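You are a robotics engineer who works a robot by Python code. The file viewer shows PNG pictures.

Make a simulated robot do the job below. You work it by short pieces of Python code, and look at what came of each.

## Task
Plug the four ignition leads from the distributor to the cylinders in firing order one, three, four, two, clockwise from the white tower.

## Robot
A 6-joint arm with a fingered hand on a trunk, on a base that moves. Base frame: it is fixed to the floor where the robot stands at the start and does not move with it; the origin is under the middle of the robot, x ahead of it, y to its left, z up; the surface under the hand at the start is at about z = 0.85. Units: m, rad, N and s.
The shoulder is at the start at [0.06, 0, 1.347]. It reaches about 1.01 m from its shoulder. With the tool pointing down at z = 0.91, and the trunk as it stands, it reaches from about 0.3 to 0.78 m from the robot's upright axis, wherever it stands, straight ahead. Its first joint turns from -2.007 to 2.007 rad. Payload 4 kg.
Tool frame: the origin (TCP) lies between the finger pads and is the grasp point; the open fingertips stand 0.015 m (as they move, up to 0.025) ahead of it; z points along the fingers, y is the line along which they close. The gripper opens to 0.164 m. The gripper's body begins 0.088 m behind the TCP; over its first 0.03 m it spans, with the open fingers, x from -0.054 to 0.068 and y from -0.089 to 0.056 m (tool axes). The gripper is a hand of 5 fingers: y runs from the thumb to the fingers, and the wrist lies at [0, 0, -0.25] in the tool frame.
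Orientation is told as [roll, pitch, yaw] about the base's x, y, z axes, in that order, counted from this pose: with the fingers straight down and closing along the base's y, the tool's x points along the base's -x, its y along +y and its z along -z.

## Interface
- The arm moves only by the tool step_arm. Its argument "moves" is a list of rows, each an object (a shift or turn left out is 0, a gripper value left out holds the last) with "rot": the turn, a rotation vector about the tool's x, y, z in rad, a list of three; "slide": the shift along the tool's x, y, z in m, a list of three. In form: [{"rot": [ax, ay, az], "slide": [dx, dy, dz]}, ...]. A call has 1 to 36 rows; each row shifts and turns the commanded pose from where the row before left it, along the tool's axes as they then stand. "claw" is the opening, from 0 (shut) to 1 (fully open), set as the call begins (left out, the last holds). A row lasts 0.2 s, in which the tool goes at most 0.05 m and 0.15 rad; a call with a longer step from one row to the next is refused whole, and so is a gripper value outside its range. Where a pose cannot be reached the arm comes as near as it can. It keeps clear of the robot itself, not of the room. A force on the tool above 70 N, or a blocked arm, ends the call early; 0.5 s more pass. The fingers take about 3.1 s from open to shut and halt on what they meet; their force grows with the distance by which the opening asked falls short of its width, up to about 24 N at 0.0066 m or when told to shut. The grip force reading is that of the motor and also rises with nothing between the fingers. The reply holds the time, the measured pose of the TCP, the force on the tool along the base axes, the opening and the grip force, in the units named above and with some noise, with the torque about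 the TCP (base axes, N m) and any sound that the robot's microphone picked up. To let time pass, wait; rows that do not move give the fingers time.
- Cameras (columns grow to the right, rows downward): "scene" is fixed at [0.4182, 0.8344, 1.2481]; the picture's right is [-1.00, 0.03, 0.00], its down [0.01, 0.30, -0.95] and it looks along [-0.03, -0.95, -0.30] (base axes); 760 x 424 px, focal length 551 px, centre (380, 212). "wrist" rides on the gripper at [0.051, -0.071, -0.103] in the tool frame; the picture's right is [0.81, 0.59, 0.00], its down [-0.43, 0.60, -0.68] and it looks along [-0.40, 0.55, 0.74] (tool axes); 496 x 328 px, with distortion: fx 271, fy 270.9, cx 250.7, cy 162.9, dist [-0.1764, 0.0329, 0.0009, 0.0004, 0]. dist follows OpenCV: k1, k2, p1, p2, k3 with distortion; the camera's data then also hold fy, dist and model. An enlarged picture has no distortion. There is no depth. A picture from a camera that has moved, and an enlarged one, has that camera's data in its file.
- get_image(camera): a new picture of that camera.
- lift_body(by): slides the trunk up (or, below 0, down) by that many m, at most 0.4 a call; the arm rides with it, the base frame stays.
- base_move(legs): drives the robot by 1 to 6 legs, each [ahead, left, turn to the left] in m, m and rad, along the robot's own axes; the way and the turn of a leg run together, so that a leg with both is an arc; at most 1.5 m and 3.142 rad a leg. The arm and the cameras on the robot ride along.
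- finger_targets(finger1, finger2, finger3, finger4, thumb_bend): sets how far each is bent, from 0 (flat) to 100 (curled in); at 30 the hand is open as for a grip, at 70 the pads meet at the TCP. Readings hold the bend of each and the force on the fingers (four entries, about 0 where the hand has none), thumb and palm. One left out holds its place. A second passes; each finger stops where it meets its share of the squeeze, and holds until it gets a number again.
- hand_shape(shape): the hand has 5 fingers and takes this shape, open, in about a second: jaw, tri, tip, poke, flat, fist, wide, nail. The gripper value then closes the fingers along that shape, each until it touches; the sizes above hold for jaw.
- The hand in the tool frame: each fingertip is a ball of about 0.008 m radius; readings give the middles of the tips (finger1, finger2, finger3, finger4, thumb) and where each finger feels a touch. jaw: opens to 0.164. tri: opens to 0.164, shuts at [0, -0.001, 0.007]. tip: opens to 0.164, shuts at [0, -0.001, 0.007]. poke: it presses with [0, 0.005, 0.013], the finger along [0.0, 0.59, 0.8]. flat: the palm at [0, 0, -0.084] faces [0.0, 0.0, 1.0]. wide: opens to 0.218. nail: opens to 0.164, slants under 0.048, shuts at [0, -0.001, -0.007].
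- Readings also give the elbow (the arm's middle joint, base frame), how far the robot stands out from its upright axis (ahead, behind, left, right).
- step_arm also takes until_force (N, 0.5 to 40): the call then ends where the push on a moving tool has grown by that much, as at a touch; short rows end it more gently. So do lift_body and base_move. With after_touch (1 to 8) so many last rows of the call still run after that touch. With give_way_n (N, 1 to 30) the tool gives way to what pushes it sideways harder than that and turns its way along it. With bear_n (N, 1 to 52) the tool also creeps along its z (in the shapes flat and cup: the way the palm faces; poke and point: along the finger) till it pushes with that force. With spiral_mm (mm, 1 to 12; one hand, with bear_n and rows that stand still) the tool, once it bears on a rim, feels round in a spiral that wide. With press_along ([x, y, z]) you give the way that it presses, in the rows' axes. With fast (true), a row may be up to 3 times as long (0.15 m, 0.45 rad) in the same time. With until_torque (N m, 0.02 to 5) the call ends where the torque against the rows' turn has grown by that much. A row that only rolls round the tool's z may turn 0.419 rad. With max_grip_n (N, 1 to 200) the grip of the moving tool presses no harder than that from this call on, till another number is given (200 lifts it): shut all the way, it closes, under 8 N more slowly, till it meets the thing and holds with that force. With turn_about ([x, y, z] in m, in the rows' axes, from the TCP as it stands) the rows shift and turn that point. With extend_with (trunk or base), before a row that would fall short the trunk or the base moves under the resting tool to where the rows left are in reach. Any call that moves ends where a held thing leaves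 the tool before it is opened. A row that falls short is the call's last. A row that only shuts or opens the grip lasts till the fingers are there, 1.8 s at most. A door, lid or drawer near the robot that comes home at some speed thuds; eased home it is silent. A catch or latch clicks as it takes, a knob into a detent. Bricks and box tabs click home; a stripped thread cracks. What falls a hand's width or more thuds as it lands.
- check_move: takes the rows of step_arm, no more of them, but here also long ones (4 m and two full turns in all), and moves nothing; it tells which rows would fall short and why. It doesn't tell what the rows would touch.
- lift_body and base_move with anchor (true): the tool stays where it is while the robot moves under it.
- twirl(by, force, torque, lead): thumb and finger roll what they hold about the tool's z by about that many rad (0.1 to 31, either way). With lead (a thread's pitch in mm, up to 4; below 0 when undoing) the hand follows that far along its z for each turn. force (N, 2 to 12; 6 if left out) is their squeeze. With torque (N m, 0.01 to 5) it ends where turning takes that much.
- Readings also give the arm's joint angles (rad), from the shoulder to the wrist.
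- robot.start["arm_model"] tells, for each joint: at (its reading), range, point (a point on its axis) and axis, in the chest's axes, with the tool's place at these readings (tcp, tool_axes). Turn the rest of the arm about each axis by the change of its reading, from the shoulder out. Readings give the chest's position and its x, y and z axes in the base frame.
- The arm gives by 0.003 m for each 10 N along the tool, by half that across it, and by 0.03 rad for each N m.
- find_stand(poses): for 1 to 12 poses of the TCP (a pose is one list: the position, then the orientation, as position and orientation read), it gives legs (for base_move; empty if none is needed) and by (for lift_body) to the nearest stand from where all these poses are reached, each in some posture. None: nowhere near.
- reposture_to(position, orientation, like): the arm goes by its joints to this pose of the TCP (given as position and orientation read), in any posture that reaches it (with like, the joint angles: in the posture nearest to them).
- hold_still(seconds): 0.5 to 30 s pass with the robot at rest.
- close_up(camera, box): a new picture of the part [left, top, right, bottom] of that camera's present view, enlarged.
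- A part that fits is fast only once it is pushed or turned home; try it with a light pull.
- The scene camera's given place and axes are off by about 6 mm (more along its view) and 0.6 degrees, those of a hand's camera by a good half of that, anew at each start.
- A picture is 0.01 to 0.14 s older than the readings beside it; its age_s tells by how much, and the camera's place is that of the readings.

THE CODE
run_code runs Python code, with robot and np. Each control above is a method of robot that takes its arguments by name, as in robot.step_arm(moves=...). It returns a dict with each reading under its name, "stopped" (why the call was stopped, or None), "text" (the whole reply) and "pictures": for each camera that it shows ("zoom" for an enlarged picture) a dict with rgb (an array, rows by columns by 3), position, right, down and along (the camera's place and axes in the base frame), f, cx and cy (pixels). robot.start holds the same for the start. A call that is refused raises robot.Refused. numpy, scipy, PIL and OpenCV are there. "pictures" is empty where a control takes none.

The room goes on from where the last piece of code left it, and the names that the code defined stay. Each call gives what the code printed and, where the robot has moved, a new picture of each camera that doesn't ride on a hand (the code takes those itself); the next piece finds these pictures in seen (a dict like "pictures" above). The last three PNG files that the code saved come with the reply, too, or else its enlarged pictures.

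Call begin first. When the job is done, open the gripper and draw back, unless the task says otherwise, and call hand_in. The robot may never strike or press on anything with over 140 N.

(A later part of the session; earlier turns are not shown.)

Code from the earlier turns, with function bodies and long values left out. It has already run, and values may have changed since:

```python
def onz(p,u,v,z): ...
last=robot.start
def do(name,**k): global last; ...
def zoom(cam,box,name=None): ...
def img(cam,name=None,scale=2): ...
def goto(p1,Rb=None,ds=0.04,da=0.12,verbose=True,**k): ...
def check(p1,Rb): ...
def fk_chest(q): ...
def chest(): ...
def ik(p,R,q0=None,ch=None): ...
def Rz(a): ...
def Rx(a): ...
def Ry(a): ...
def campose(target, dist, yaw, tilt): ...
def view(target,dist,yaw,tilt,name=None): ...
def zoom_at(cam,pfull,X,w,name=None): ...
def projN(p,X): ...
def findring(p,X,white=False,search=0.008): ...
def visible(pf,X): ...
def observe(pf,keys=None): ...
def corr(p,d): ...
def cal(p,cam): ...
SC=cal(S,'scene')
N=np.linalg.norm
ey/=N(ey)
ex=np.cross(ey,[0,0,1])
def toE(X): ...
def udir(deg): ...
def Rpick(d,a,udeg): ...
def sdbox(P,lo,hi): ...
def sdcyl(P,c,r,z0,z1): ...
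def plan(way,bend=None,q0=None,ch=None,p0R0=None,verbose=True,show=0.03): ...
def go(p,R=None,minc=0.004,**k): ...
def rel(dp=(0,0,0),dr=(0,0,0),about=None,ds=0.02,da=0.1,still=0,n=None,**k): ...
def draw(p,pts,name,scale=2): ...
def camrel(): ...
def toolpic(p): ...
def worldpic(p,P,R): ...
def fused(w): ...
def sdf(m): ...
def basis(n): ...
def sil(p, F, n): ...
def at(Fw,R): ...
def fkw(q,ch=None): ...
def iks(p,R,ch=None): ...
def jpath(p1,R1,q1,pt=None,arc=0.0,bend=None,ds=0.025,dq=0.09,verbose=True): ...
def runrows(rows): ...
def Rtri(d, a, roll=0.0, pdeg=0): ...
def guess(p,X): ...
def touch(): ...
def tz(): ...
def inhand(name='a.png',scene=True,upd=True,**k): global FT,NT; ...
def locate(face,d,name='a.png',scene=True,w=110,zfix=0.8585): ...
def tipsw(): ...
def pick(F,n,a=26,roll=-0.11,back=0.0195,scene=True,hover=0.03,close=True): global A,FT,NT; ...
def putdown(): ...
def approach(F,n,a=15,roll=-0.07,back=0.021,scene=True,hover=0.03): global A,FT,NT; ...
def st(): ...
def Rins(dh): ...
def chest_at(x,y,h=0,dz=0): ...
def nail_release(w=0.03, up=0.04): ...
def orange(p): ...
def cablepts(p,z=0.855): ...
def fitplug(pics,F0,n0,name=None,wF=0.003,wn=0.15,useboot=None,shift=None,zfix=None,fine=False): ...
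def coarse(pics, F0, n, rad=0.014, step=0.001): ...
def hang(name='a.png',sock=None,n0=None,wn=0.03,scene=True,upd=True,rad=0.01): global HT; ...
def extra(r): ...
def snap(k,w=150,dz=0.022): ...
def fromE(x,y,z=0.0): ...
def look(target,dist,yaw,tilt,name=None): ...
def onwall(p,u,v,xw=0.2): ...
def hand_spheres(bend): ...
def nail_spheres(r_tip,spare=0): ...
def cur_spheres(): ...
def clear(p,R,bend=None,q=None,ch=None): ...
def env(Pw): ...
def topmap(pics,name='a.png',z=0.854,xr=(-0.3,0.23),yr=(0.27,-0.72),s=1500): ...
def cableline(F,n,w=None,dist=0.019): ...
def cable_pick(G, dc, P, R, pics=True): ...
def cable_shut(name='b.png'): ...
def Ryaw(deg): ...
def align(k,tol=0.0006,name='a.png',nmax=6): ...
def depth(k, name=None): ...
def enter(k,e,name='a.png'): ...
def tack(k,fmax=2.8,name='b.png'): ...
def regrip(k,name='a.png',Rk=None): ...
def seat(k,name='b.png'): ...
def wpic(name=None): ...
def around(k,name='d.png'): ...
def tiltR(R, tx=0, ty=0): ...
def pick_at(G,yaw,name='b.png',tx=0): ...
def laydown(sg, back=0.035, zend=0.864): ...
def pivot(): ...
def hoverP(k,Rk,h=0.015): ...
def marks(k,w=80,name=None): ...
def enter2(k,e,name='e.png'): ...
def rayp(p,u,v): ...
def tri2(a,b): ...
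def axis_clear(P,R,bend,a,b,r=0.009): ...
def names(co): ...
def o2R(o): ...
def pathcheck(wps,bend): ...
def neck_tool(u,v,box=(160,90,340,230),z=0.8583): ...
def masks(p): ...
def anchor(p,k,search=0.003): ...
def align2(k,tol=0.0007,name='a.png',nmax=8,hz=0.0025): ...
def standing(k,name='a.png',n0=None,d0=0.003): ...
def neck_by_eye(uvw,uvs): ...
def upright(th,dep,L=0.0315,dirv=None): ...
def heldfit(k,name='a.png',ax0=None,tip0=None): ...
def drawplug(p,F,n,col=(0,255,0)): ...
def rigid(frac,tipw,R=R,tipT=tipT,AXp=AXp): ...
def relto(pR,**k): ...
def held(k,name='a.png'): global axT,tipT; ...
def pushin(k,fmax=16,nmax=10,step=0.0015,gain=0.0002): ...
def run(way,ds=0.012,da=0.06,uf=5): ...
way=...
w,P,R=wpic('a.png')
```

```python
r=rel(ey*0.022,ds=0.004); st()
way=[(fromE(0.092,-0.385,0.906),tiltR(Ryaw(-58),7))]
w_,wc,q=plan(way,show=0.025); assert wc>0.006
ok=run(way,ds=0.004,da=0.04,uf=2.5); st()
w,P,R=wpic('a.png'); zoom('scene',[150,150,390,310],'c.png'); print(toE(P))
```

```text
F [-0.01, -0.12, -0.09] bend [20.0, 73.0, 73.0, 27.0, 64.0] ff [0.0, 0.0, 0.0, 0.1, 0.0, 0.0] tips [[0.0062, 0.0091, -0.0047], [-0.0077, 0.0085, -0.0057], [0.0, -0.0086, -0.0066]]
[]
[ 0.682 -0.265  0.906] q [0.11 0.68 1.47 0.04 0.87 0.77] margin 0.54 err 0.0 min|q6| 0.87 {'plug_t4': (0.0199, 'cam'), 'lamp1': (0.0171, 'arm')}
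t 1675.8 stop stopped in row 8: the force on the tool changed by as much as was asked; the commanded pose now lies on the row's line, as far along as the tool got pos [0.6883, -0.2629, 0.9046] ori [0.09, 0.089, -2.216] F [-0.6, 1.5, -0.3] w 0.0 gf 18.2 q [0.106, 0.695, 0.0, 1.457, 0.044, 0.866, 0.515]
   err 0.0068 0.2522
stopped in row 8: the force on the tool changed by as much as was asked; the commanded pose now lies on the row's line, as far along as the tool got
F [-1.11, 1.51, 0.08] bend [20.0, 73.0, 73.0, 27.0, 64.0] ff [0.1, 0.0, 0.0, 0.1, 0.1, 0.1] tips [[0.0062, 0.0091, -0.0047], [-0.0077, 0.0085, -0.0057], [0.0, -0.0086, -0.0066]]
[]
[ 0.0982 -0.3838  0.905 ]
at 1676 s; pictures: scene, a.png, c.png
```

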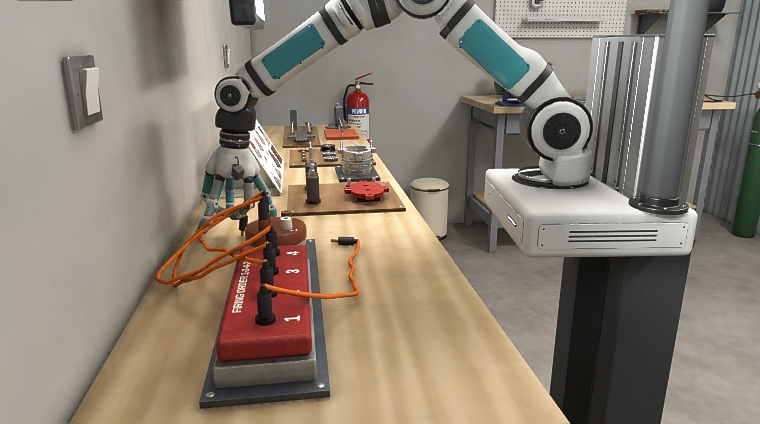

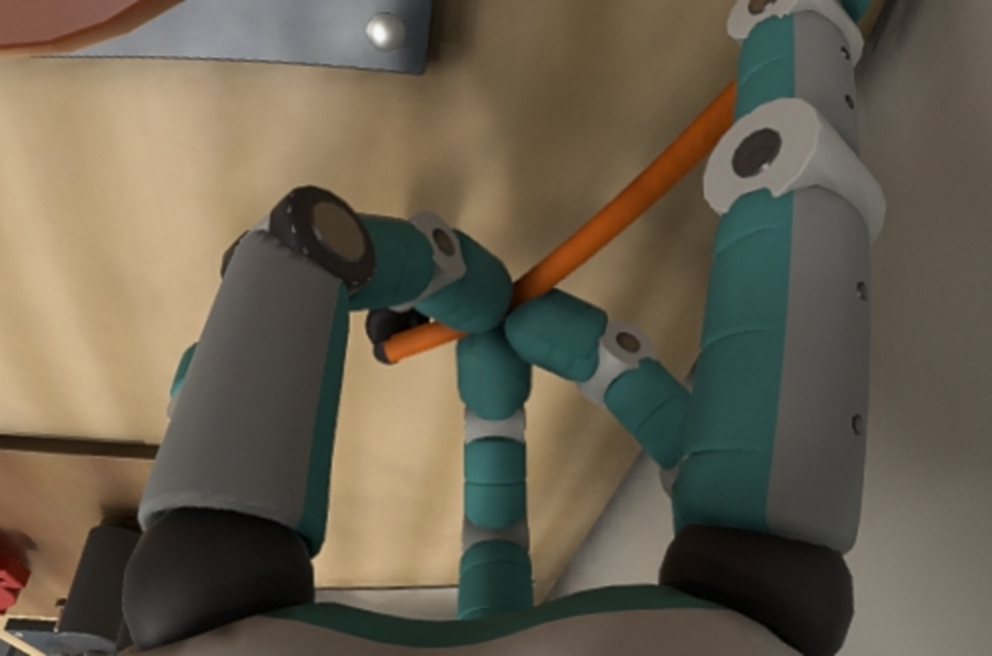

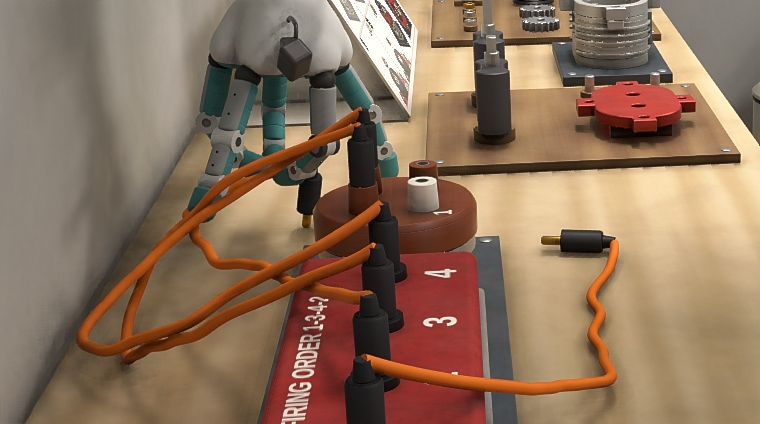

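```python
P,R=fused(img('wrist')); u=R[:,0]*[1,1,0]; u/=N(u); print(np.degrees(np.arctan2(-(u@ex),u@ey)))
psi=np.degrees(np.arctan2(-(u@ex),u@ey))
way=[(fromE(0.080,-0.388,0.906),tiltR(Ryaw(psi),6)),(fromE(0.091,-0.376,0.897),tiltR(Ryaw(psi),5)),(fromE(0.100,-0.366,0.885),tiltR(Ryaw(psi),4)),(fromE(0.104,-0.362,0.868),tiltR(Ryaw(psi),3))]
w_,wc,q=plan(way,show=0.02)
```

```text
-43.32415490776701
[ 0.67  -0.269  0.906] q [0.12 0.66 1.5  0.03 0.87 0.51] margin 0.54 err 0.0 min|q6| 0.87 {'plug_t4': (0.0135, 'cam')}
[ 0.68  -0.256  0.897] q [0.09 0.71 1.45 0.02 0.9  0.54] margin 0.52 err 0.0 min|q6| 0.9 {}
[ 0.688 -0.245  0.885] q [0.07 0.76 1.4  0.02 0.91 0.56] margin 0.5 err 0.0 min|q6| 0.91 {'table': (0.0161, 'f4.tip'), 'dist': (0.0173, 'f5.1')}
[ 0.691 -0.241  0.868] q [0.06 0.8  1.37 0.01 0.92 0.57] margin 0.5 err 0.0 min|q6| 0.92 {'table': (0.0005, 'f4.tip'), 'plate': (0.0088, 'f5.2'), 'dist': (0.0177, 'f5.1')}
at 1676 s; pictures: none, as the robot has not moved
```

```python
ok=run(way,ds=0.003,da=0.04,uf=3.5); st()
w,P,R=wpic('a.png'); zoom('scene',[150,150,390,310],'c.png'); print(toE(P))
```

```text
F [-0.2, 0.48, -0.14] bend [20.0, 73.0, 74.0, 27.0, 64.0] ff [0.0, 0.1, 0.0, 0.3, 0.0, 0.0] tips [[0.0062, 0.0091, -0.0047], [-0.0077, 0.0085, -0.0057], [0.0, -0.0086, -0.0066]]
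['touch: [-, -, -, [-0.0908, -0.0288, 0.0132], -]']
[ 0.1028 -0.3612  0.8679]
at 1684 s; pictures: scene, a.png, c.png
```

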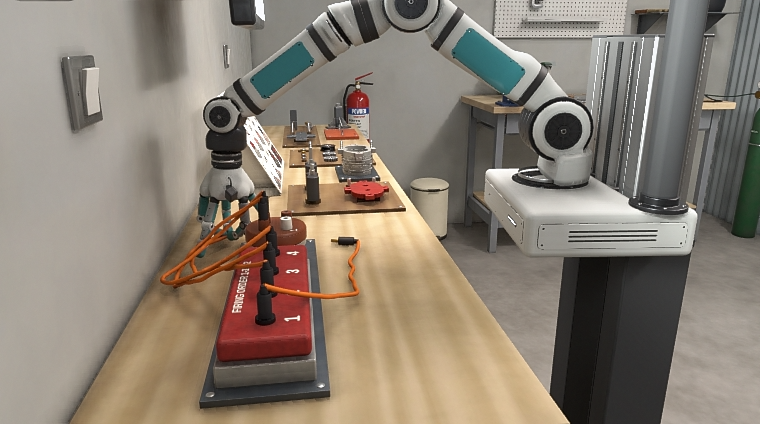

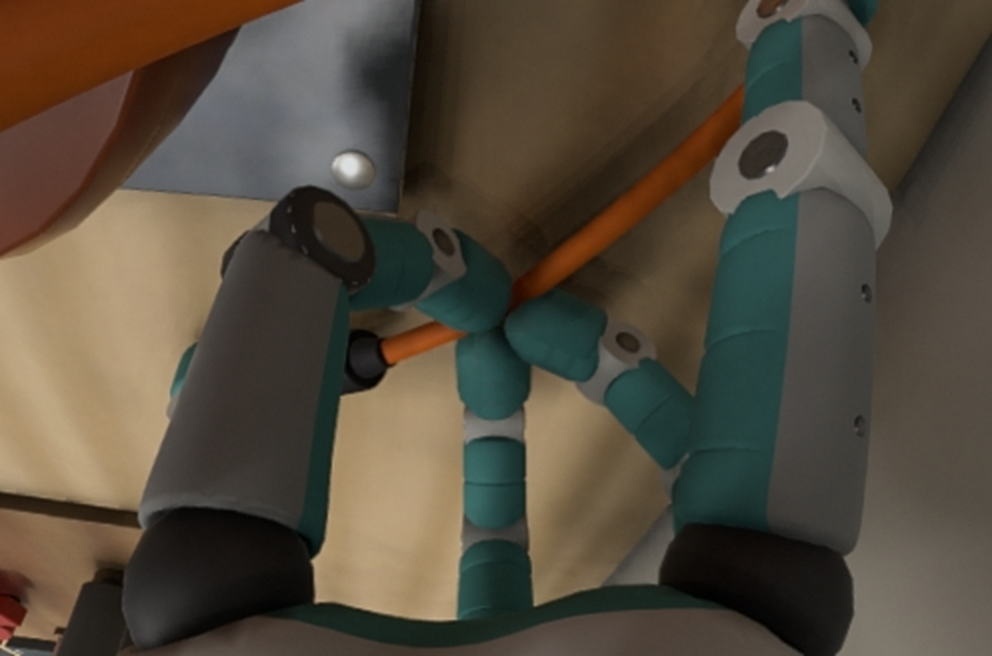

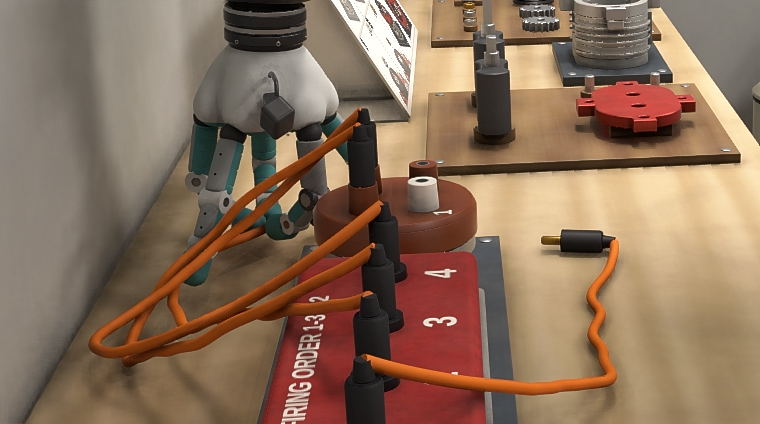

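```python
r=do('step_arm',moves=[{}]*5,claw=0.025/0.164); st()
way=[(fromE(0.103,-0.366,0.882),tiltR(Ryaw(psi),3)),(fromE(0.085,-0.42,0.895),tiltR(Ryaw(psi),6)),(fromE(0.07,-0.46,0.905),tiltR(Ryaw(-20),8))]
w_,wc,q=plan(way,show=0.02); assert wc>0.004
ok=run(way,ds=0.006,da=0.05,uf=3.5); st()
w,P,R=wpic('a.png'); zoom('scene',[150,150,390,310],'c.png'); print(toE(P))
```

```text
F [0.06, 0.23, 0.07] bend [0.0, 70.0, 70.0, 0.0, 58.0] ff [0.0, 0.0, 0.0, 0.0, 0.0, 0.0] tips [[0.0125, 0.0164, -0.0065], [-0.0116, 0.0169, -0.0081], [-0.0006, -0.0212, -0.0068]]
[]
[ 0.691 -0.245  0.882] q [0.07 0.78 1.37 0.01 0.94 0.57] margin 0.47 err 0.0 min|q6| 0.94 {'dist': (0.0138, 'f5.1')}
[ 0.679 -0.3    0.895] q [0.16 0.71 1.45 0.04 0.88 0.46] margin 0.5 err 0.0 min|q6| 0.88 {}
[ 0.668 -0.342  0.905] q [ 0.24  0.67  1.49  0.07  0.84 -0.04] margin 0.55 err 0.0 min|q6| 0.84 {}
F [0.19, -0.47, 0.04] bend [0.0, 70.0, 70.0, 0.0, 58.0] ff [0.0, 0.1, 0.0, 0.1, 0.0, 0.0] tips [[0.0125, 0.0164, -0.0065], [-0.0116, 0.0169, -0.0081], [-0.0006, -0.0212, -0.0068]]
[]
[ 0.0693 -0.4591  0.9049]
at 1693 s; pictures: scene, a.png, c.png
```

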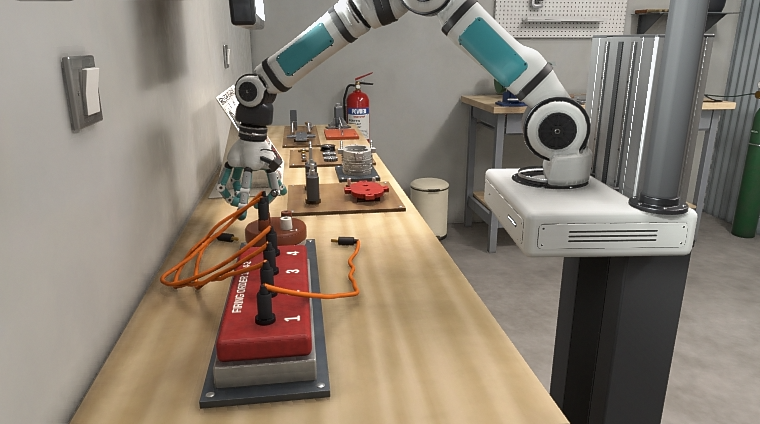

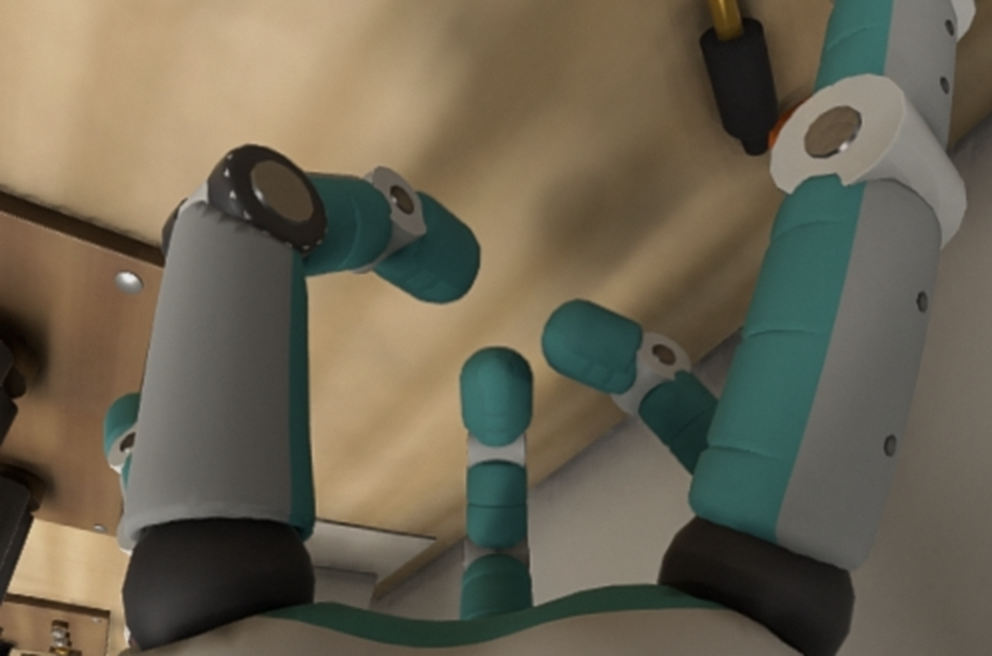

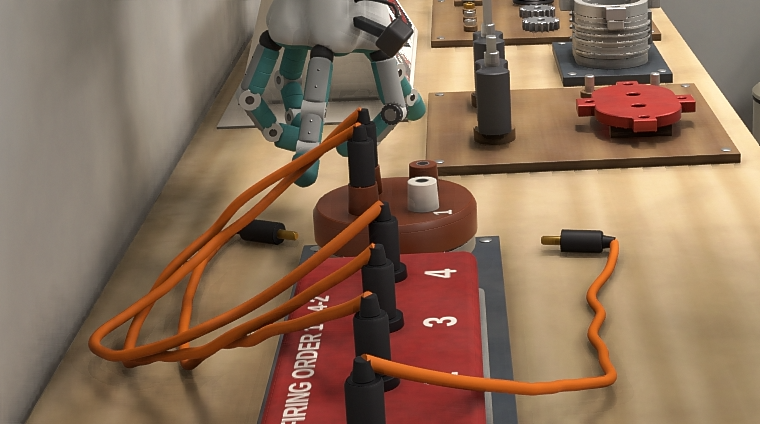

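```python
way=[(fromE(0.065,-0.46,0.915),tiltR(Ryaw(30),10)),(fromE(0.06,-0.44,0.915),tiltR(Ryaw(60),10))]
w_,wc,q=plan(way,show=0.02); assert wc>0.006
ok=run(way,ds=0.01,da=0.1,uf=4); do('hold_still',seconds=0.5)
w,P,R=wpic('a.png'); print(toE(P)); print(robot.start['arm_model'] if 0 else [j['range'] for j in robot.start['arm_model']['joints']] if 'joints' in robot.start['arm_model'] else robot.start['arm_model'])
```

```text
[ 0.663 -0.342  0.915] q [ 0.24  0.63  1.54  0.09  0.8  -0.94] margin 0.58 err 0.0 min|q6| 0.8 {'dist': (0.0184, 'f1.tip')}
[ 0.656 -0.323  0.915] q [ 0.22  0.6   1.59  0.08  0.78 -1.43] margin 0.62 err 0.0 min|q6| 0.78 {}
[ 0.0582 -0.4405  0.9148]
{'at': [0.73251, 0.25395, 0.0, 2.18847, -0.00017, 0.69918, -2.30331], 'range': [[-1.95477, 1.95477], [-0.31416, 2.70526], [0.0, 0.0], [0.03491, 2.56563], [-2.86234, 2.86234], [-1.41372, 1.41372], [-3.00197, 3.00197]], 'point': [[0.0591, 0.0002, -0.0996], [0.059, 0.0002, 0.0004], [0.0787, -0.0176, 0.1028], [0.1527, -0.0843, 0.3321], [0.2368, -0.1599, 0.2582], [0.3685, -0.2782, 0.048], [0.3685, -0.2783, -0.022]], 'axis': [[0.0007, -0.0001, -1.0], [0.6688, 0.7435, 0.0004], [0.0, 0.0, 0.0], [0.6688, 0.7435, 0.0004], [0.479, -0.4305, -0.765], [0.6687, 0.7435, 0.0003], [0.0006, -0.0001, -1.0]], 'slides': [False, False, False, False, False, False, False], 'tcp': [0.3686, -0.2783, -0.202], 'tool_axes': [[-1.0, -0.0001, -0.0006], [-0.0001, 1.0, -0.0001], [0.0006, -0.0001, -1.0]]}
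at 1698 s; pictures: scene, a.png
```

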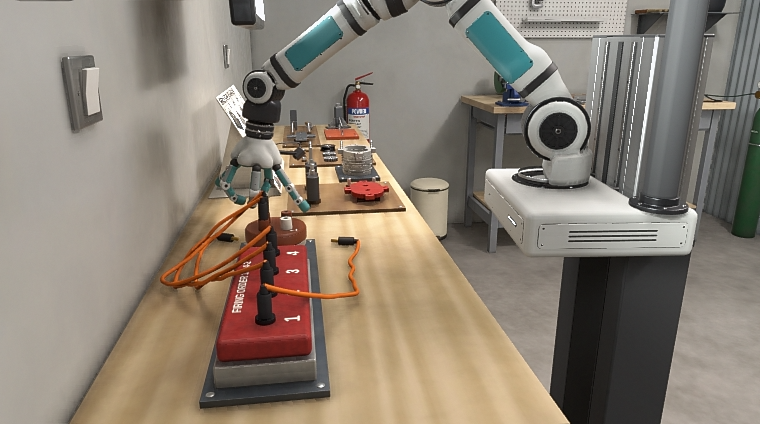

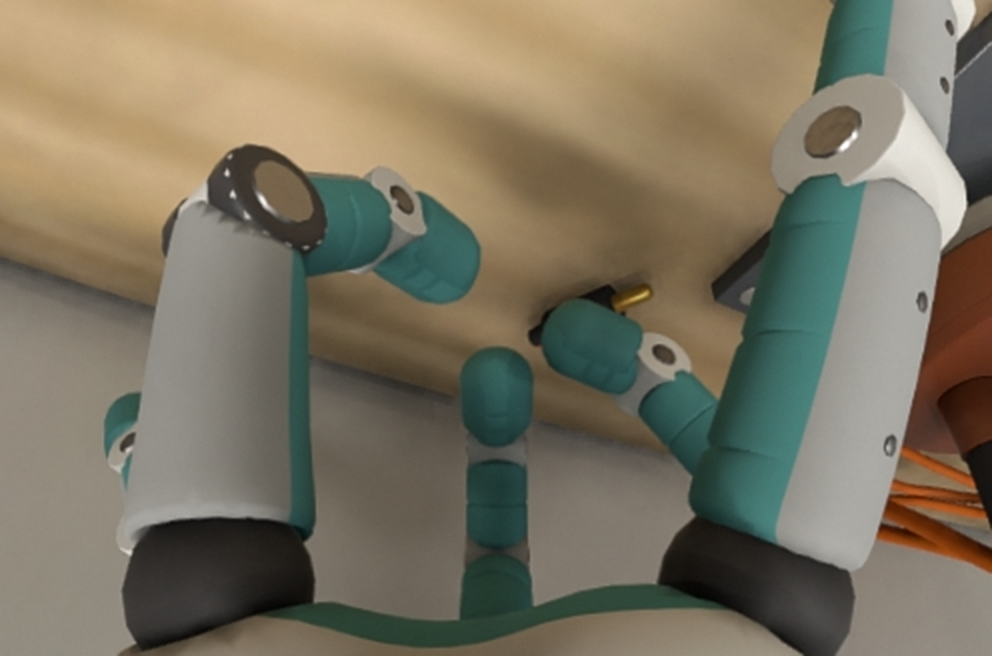

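```python
way=[(fromE(0.10,-0.45,0.90),tiltR(Ryaw(25),8)),(fromE(0.135,-0.425,0.893),tiltR(Ryaw(10),7))]
w_,wc,q=plan(way,show=0.02); assert wc>0.006
ok=run(way,ds=0.01,da=0.1,uf=4); do('hold_still',seconds=0.5)
w,P,R=wpic('a.png'); print(toE(P))
C=toE(cablepts(w,0.8555))
for y in np.arange(-0.40,-0.30,0.01):
    k=(np.abs(C[:,1]-y)<0.002)&(C[:,0]>0.09)
    if k.sum(): print(round(y,3),C[k,0].mean().round(4),np.ptp(C[k,0]).round(4))
```

```text
[ 0.697 -0.328  0.9  ] q [ 0.21  0.75  1.38  0.06  0.88 -0.79] margin 0.53 err 0.0 min|q6| 0.8 {}
[ 0.729 -0.3    0.893] q [ 0.15  0.85  1.23  0.04  0.95 -0.46] margin 0.46 err 0.0 min|q6| 0.9 {'wall': (0.0196, 'f3.1'), 'lamp1': (0.0169, 'arm')}
[ 0.1356 -0.4261  0.8924]
-0.39 0.1375 0.0064
-0.38 0.1387 0.0097
-0.37 0.1414 0.01
-0.36 0.1435 0.0091
-0.35 0.1448 0.0093
-0.34 0.1437 0.0057
at 1703 s; pictures: scene, a.png
```

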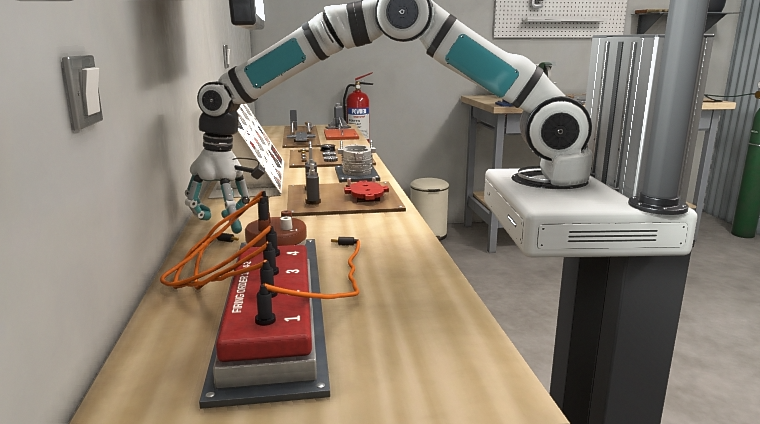

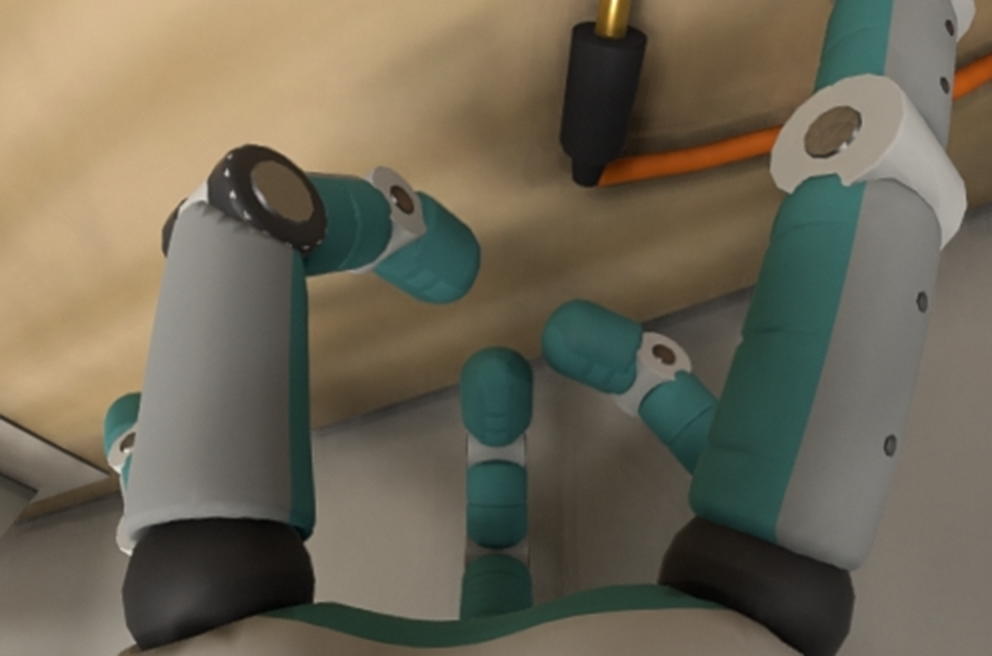

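```python
r=do('step_arm',moves=[{}]*3,claw=0.021/0.164); print(r['gripper_width'],r['bend'])
G=fromE(0.1445,-0.355,0.8565)
way=[(fromE(0.143,-0.40,0.884),tiltR(Ryaw(-3),6)),(fromE(0.144,-0.365,0.880),tiltR(Ryaw(-5),5))]
w_,wc,q=plan(way,show=0.02); assert wc>0.004
ok=run(way,ds=0.006,uf=3); st()
pick_at(G,-5,tx=1.5); zoom('scene',[150,150,390,310],'c.png')
```

```text
0.0205 [4.0, 71.0, 71.0, 0.0, 59.0]
[ 0.734 -0.274  0.884] q [ 0.11  0.87  1.2   0.03  0.96 -0.19] margin 0.45 err 0.0 min|q6| 0.95 {'wall': (0.0161, 'f2.1'), 'lamp1': (0.017, 'arm')}
[ 0.731 -0.239  0.88 ] q [ 0.06  0.87  1.21  0.02  0.97 -0.09] margin 0.44 err 0.0 min|q6| 0.97 {'wall': (0.0133, 'f2.1'), 'plug_t4': (0.0142, 'cam'), 'lamp1': (0.0182, 'arm')}
F [0.11, -0.07, -0.39] bend [0.0, 71.0, 71.0, 0.0, 59.0] ff [0.0, 0.0, 0.1, 0.0, 0.1, 0.0] tips [[0.0107, 0.0156, -0.007], [-0.0109, 0.0148, -0.0069], [0.0005, -0.0175, -0.0067]]
[]
[ 0.732 -0.229  0.875] q [ 0.04  0.93  1.12  0.01  1.06 -0.07] margin 0.35 err 0.0 min|q6| 1.06 {'wall': (0.0078, 'f2.1'), 'lamp1': (0.0192, 'arm')}
[ 0.732 -0.229  0.857] q [ 0.04  0.95  1.13  0.01  1.04 -0.07] margin 0.38 err 0.0 min|q6| 1.04 {'table': (0.005, 'f5.tip'), 'wall': (0.0078, 'f2.1'), 'plate': (0.0196, 'f5.1'), 'plug_t4': (0.018, 'cam')}
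F [0.39, 0.79, 1.64] bend [0.0, 71.0, 71.0, 0.0, 59.0] ff [0.0, 0.1, 0.1, 0.0, 1.1, 0.1] tips [[0.0107, 0.0156, -0.007], [-0.0109, 0.0148, -0.0069], [-0.0006, -0.0188, -0.0076]]
['touch: [-, -, -, -, [0.0003, -0.0183, 0.0002]]']
z 0.8515632139937067 off [-0.0002  0.0011 -0.0025]
at 1714 s; pictures: scene, b.png, c.png
```

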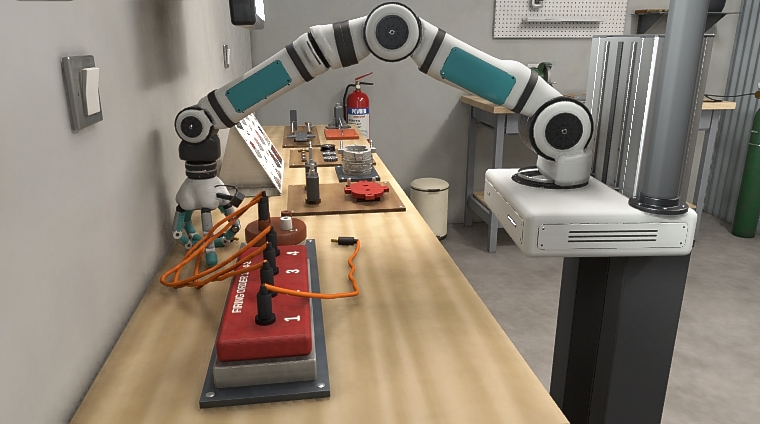

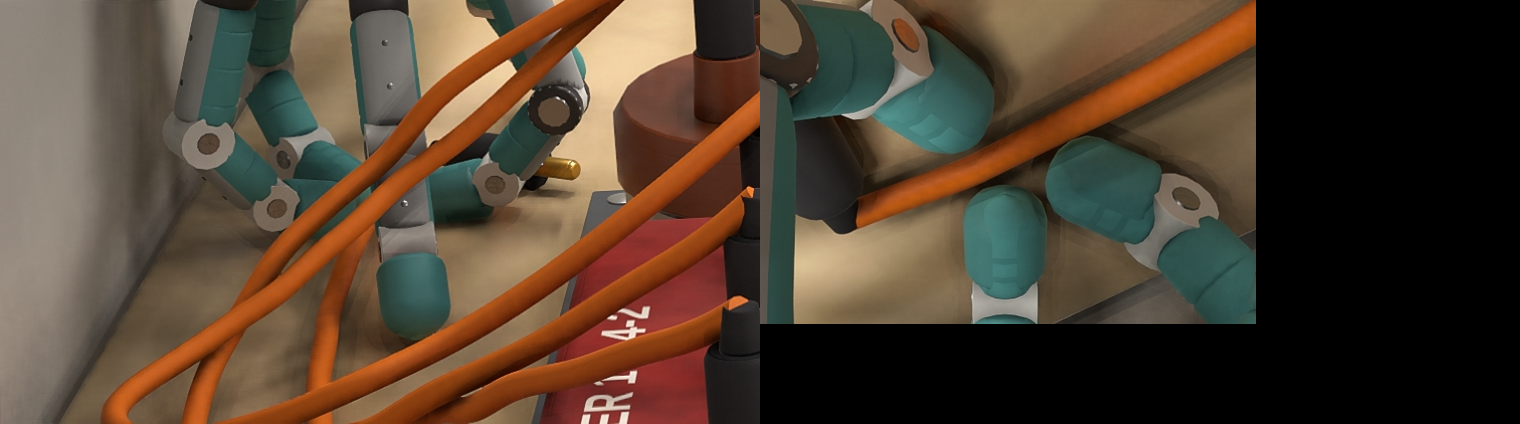

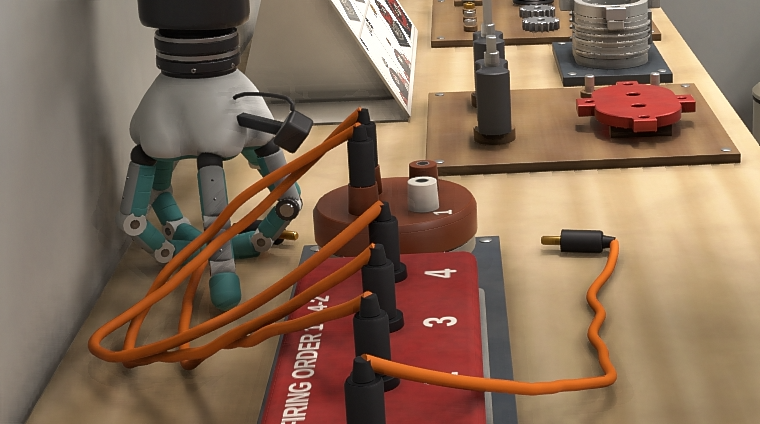

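```python
cable_shut()
way=[(fromE(0.135,-0.375,0.885),tiltR(Ryaw(-8),4)),(fromE(0.105,-0.385,0.908),tiltR(Ryaw(-12),7))]
w_,wc,q=plan(way+[(fromE(0.108,-0.37,0.897),tiltR(Ryaw(-12),5)),(fromE(0.112,-0.352,0.868),tiltR(Ryaw(-12),2))],show=0.02)
if wc>0.0: ok=run(way,ds=0.004,da=0.04,uf=2.5); st()
w,P,R=wpic('a.png'); zoom('scene',[150,150,390,310],'c.png'); print(toE(P))
```

```text
F [-1.09, 0.47, 7.74] bend [14.0, 74.0, 74.0, 13.0, 63.0] ff [4.2, 0.1, 0.0, 3.7, 0.0, 0.0] tips [[0.0062, 0.0075, -0.0059], [-0.0072, 0.008, -0.0061], [-0.0002, -0.0095, -0.007]]
['touch: [[0.1026, -0.0324, 0.004], -, -, [-0.104, -0.0329, 0.003], -]']
z 0.8550917892016676 grip 17.5 0.0008
F [0.23, 0.12, 0.01] bend [18.0, 74.0, 74.0, 17.0, 64.0] ff [0.1, 0.0, 0.0, 0.0, 0.0, 0.0] tips [[0.0062, 0.0075, -0.0059], [-0.0072, 0.008, -0.0061], [-0.0002, -0.0095, -0.007]]
[]
grip 18.8 0.0008
[ 0.723 -0.25   0.885] q [ 0.07  0.85  1.23  0.02  0.99 -0.06] margin 0.4 err 0.0 min|q6| 0.99 {'table': (0.018, 'f4.tip'), 'wall': (0.0188, 'f2.1'), 'plug_t4': (0.0137, 'cam'), 'lamp1': (0.0151, 'arm')}
[ 0.695 -0.263  0.908] q [ 0.1   0.71  1.42  0.03  0.89 -0.03] margin 0.48 err 0.0 min|q6| 0.89 {'plug_t4': (0.0046, 'cam'), 'lamp1': (0.0128, 'arm')}
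[ 0.696 -0.248  0.897] q [0.08 0.75 1.39 0.02 0.92 0.01] margin 0.49 err 0.0 min|q6| 0.92 {'plug_t4': (-0.0067, 'cam'), 'lamp1': (0.0138, 'arm')}
[ 0.698 -0.23   0.868] q [0.04 0.83 1.33 0.01 0.95 0.05] margin 0.46 err 0.0 min|q6| 0.94 {'table': (0.0082, 'f4.tip'), 'plate': (0.0094, 'f5.2'), 'plug_t3': (0.0088, 'cam'), 'plug_t4': (-0.0094, 'cam')}
[ 0.1463 -0.3558  0.8713]
at 1719 s; pictures: scene, b.png, a.png, c.png
```

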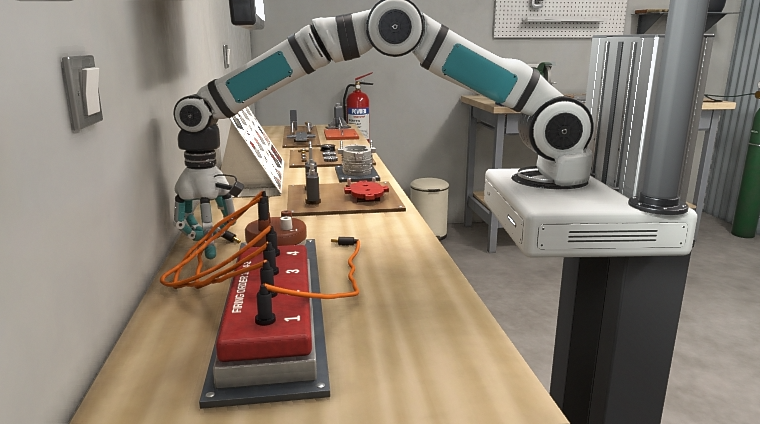

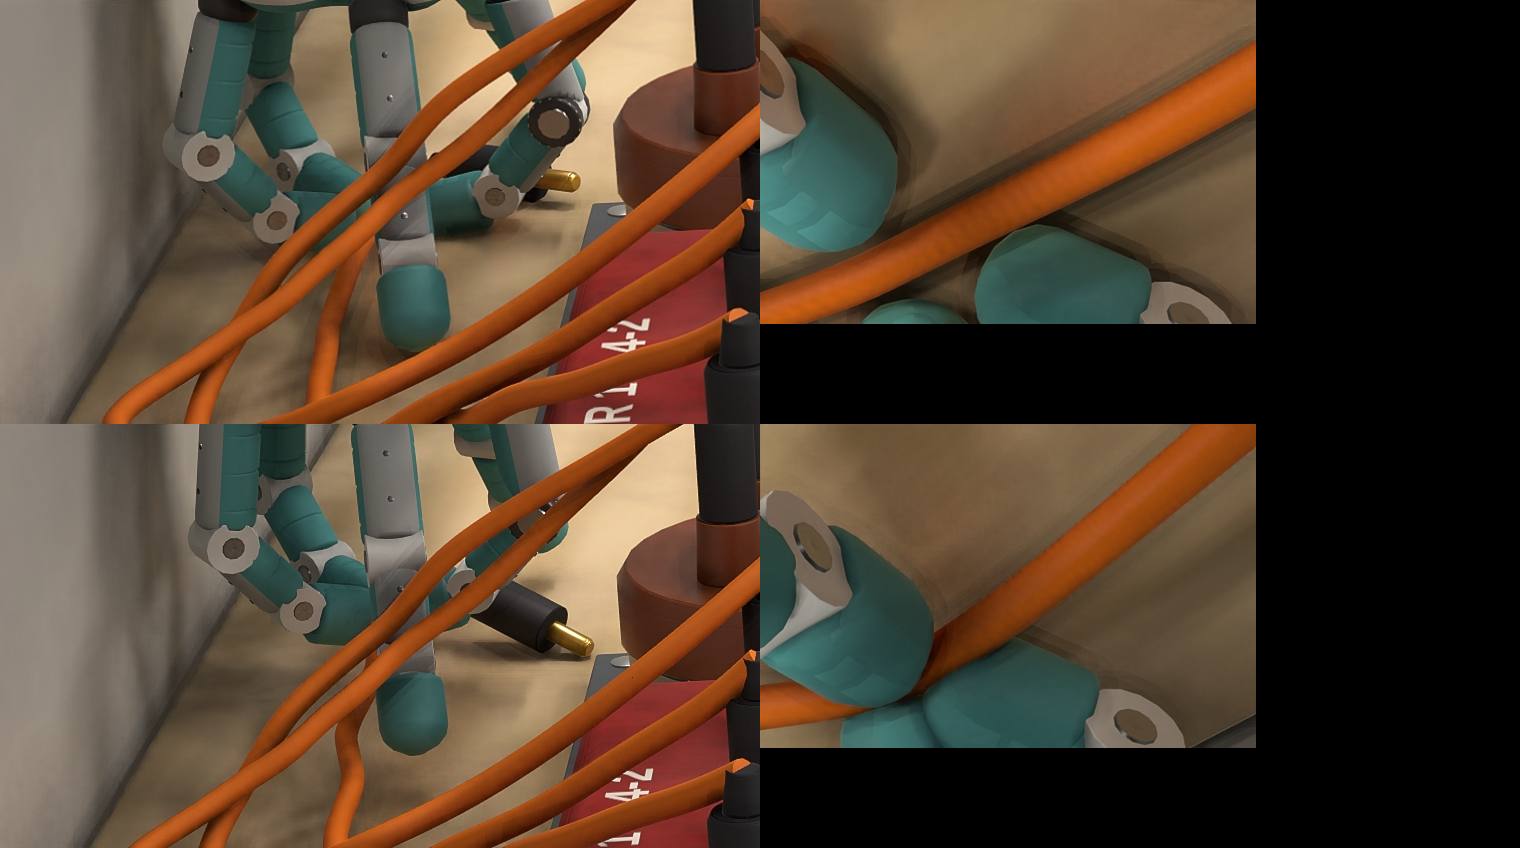

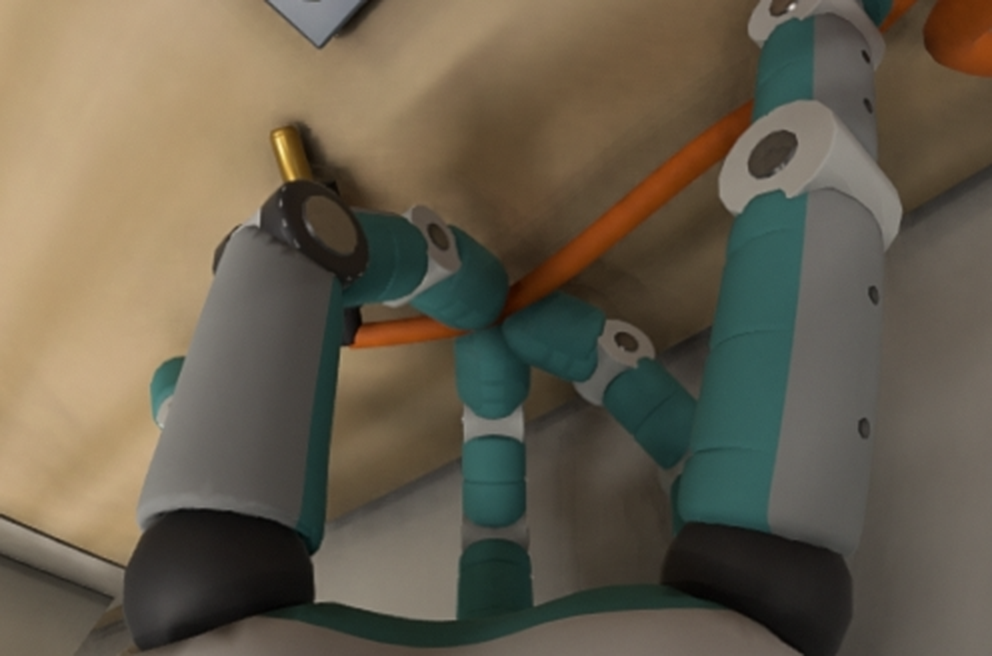

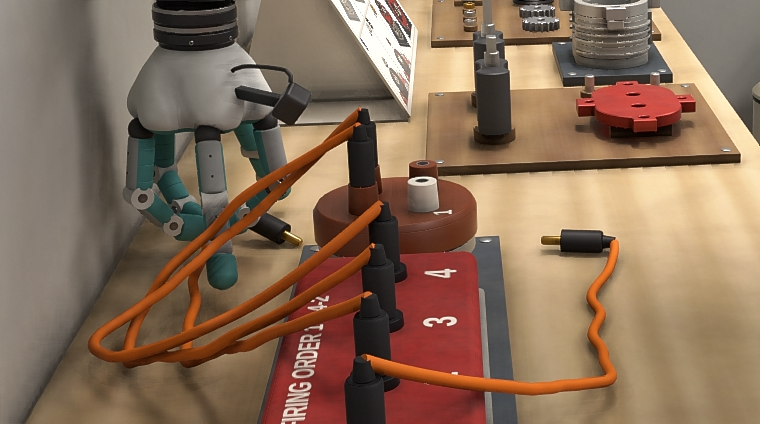

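```python
way=[(fromE(0.138,-0.375,0.888),tiltR(Ryaw(-12),4)),(fromE(0.112,-0.386,0.908),tiltR(Ryaw(-22),6))]
way2=[(fromE(0.114,-0.372,0.897),tiltR(Ryaw(-22),5)),(fromE(0.117,-0.360,0.884),tiltR(Ryaw(-22),3)),(fromE(0.118,-0.355,0.866),tiltR(Ryaw(-22),1))]
w_,wc,q=plan(way+way2,show=0.02)
if wc>0.004: ok=run(way,ds=0.004,da=0.04,uf=2.5); st()
w,P,R=wpic('a.png'); zoom('scene',[150,150,390,310],'c.png'); print(toE(P))
```

```text
[ 0.726 -0.25   0.888] q [0.07 0.86 1.21 0.02 1.   0.02] margin 0.39 err 0.0 min|q6| 1.0 {'table': (0.0193, 'f4.tip'), 'wall': (0.0164, 'f2.1'), 'plug_t4': (0.0195, 'cam'), 'lamp1': (0.013, 'arm')}
[ 0.702 -0.263  0.908] q [0.1  0.74 1.37 0.03 0.93 0.16] margin 0.45 err 0.0 min|q6| 0.93 {'plug_t4': (0.0129, 'cam'), 'lamp1': (0.0083, 'arm')}
[ 0.702 -0.249  0.897] q [0.08 0.76 1.36 0.02 0.93 0.18] margin 0.48 err 0.0 min|q6| 0.93 {'plug_t4': (0.0082, 'cam'), 'lamp1': (0.0126, 'arm')}
[ 0.704 -0.237  0.884] q [0.05 0.81 1.31 0.01 0.97 0.21] margin 0.45 err 0.0 min|q6| 0.97 {'plug_t4': (0.0146, 'cam'), 'lamp1': (0.017, 'arm')}
[ 0.704 -0.232  0.866] q [0.04 0.86 1.27 0.   0.99 0.22] margin 0.42 err 0.0 min|q6| 0.99 {'table': (0.0069, 'f4.tip'), 'plate': (0.0118, 'f5.2'), 'plug_t3': (0.0198, 'cam'), 'plug_t4': (0.0176, 'cam')}
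F [-0.55, 0.52, -0.37] bend [18.0, 74.0, 74.0, 17.0, 64.0] ff [0.0, 0.0, 0.1, 0.1, 0.1, 0.0] tips [[0.0062, 0.0075, -0.0059], [-0.0063, 0.0083, -0.006], [0.0, -0.0088, -0.0063]]
[]
[ 0.1126 -0.3857  0.9093]
at 1723 s; pictures: scene, a.png, c.png
```

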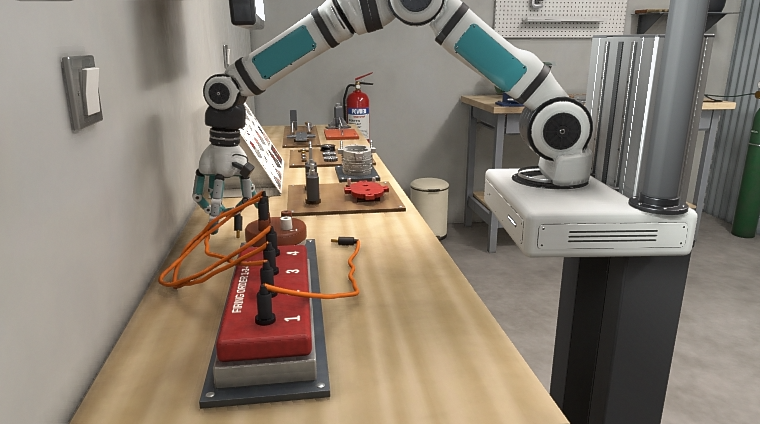

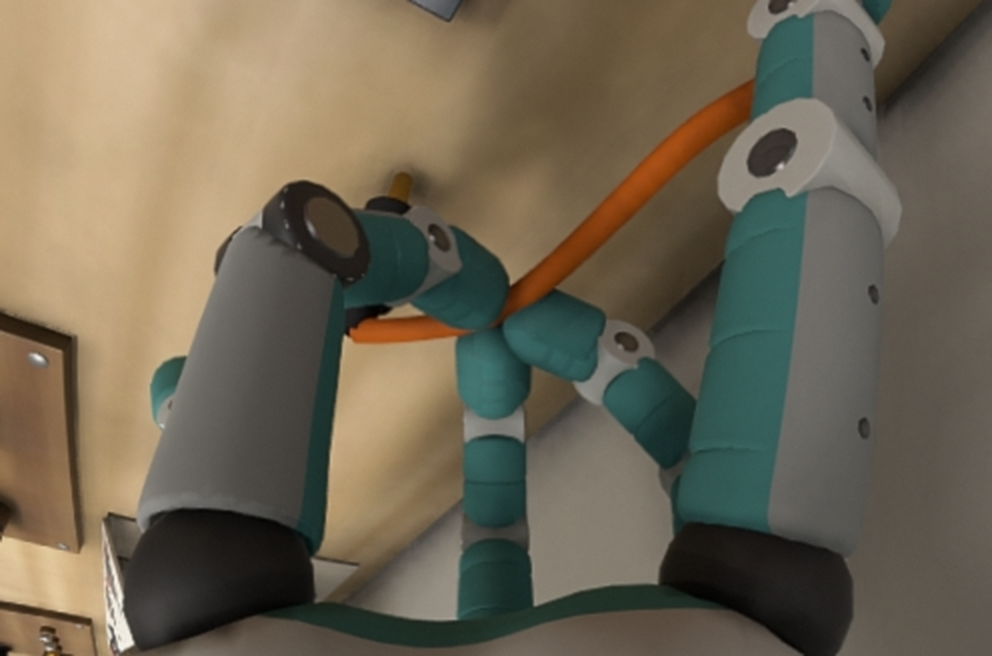

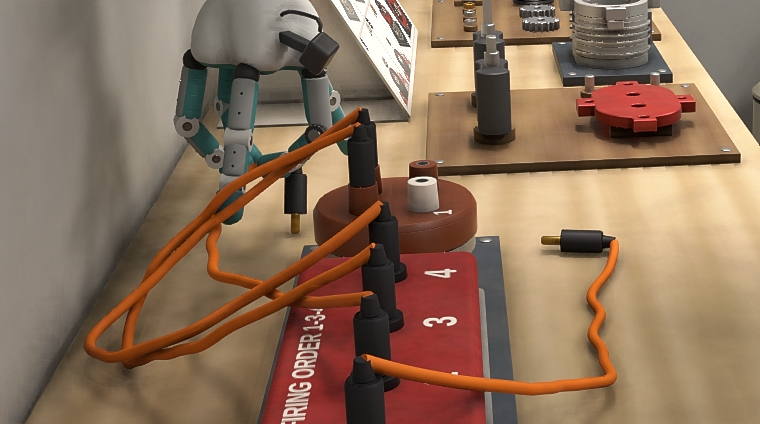

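```python
way=[(fromE(0.125,-0.386,0.914),tiltR(Ryaw(-12),8))]
w_,wc,q=plan(way,show=0.02)
if wc>0.003: ok=run(way,ds=0.004,da=0.04,uf=2.5); do('hold_still',seconds=1.5)
w,P,R=wpic('a.png'); zs=cal(zoom_at('scene',SC,fromE(0.10,-0.41,0.885),126,'c.png'),'scene'); print(toE(P),last['mean force'])
```

```text
[ 0.715 -0.262  0.914] q [ 0.1   0.75  1.34  0.04  0.91 -0.02] margin 0.49 err 0.0 min|q6| 0.91 {'plug_t4': (0.0145, 'cam'), 'lamp1': (0.0042, 'arm')}
[ 0.1246 -0.3854  0.9142] [-0.06, 0.27, -0.35]
at 1727 s; pictures: scene, a.png, c.png
```

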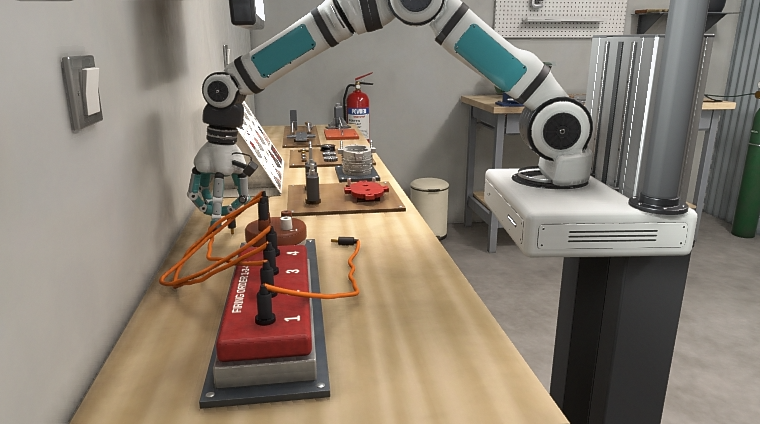

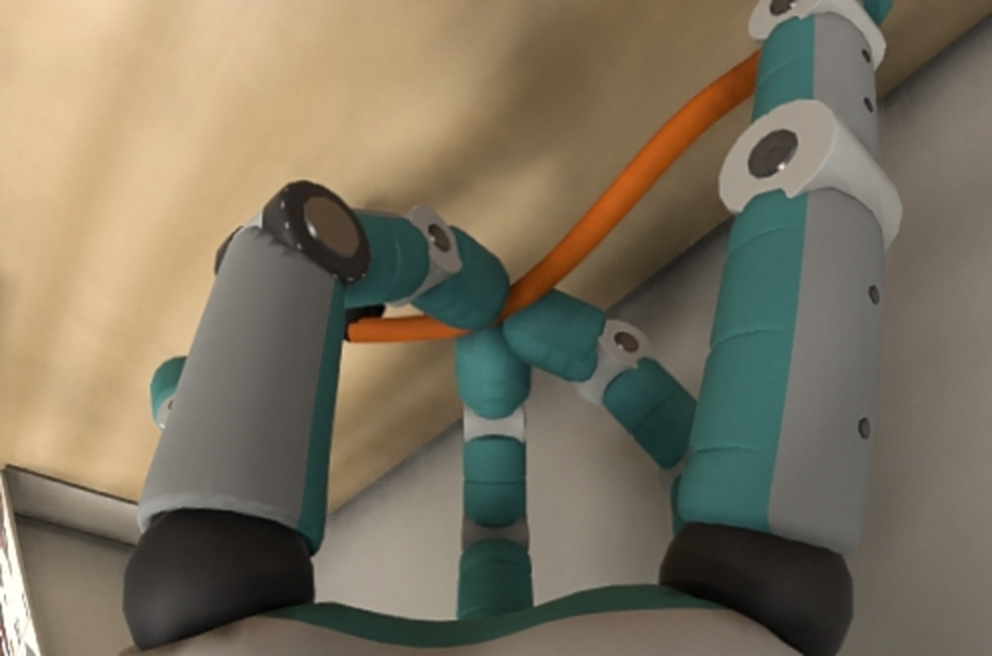

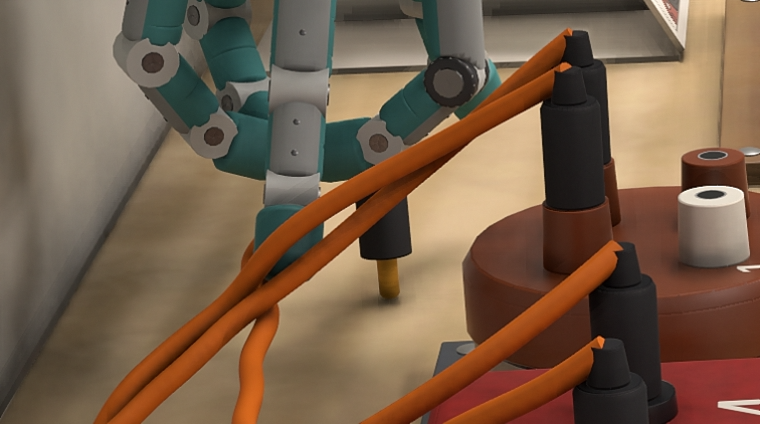

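```python
print('tip',toE(onz(zs,388,299,0.851)))
way2=[(fromE(0.122,-0.376,0.906),tiltR(Ryaw(-14),7)),(fromE(0.119,-0.362,0.897),tiltR(Ryaw(-16),5)),(fromE(0.118,-0.353,0.884),tiltR(Ryaw(-18),3)),(fromE(0.118,-0.352,0.864),tiltR(Ryaw(-18),1))]
w_,wc,q=plan(way2,show=0.02)
if wc>0.002: ok=run(way2,ds=0.003,da=0.04,uf=3); st()
w,P,R=wpic('a.png'); zs=cal(zoom_at('scene',SC,fromE(0.10,-0.41,0.885),126,'c.png'),'scene'); print(toE(P),last['mean force'])
```

```text
tip [ 0.1004 -0.415   0.851 ]
[ 0.711 -0.252  0.906] q [0.08 0.76 1.35 0.03 0.91 0.03] margin 0.5 err 0.0 min|q6| 0.91 {'plug_t4': (0.0073, 'cam'), 'lamp1': (0.0078, 'arm')}
[ 0.706 -0.239  0.897] q [0.06 0.77 1.34 0.02 0.94 0.1 ] margin 0.47 err 0.0 min|q6| 0.94 {'plug_t4': (0.0051, 'cam'), 'lamp1': (0.0115, 'arm')}
[ 0.704 -0.23   0.884] q [0.04 0.81 1.31 0.01 0.97 0.15] margin 0.45 err 0.0 min|q6| 0.97 {'plug_t3': (0.0161, 'cam'), 'plug_t4': (0.0114, 'cam'), 'lamp1': (0.0166, 'arm')}
[ 0.704 -0.229  0.864] q [0.04 0.86 1.28 0.   0.99 0.16] margin 0.43 err 0.0 min|q6| 0.99 {'table': (0.005, 'f4.tip'), 'plate': (0.0098, 'f5.2'), 'plug_t3': (0.015, 'cam'), 'plug_t4': (0.0116, 'cam')}
F [-0.43, 0.09, -0.17] bend [18.0, 74.0, 74.0, 17.0, 64.0] ff [0.0, 0.0, 0.1, 0.0, 0.0, 0.0] tips [[0.0062, 0.0075, -0.0059], [-0.0057, 0.0085, -0.0061], [-0.0007, -0.0092, -0.006]]
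[]
[ 0.1167 -0.3533  0.8655] [-0.43, 0.09, -0.17]
at 1737 s; pictures: scene, a.png, c.png
```

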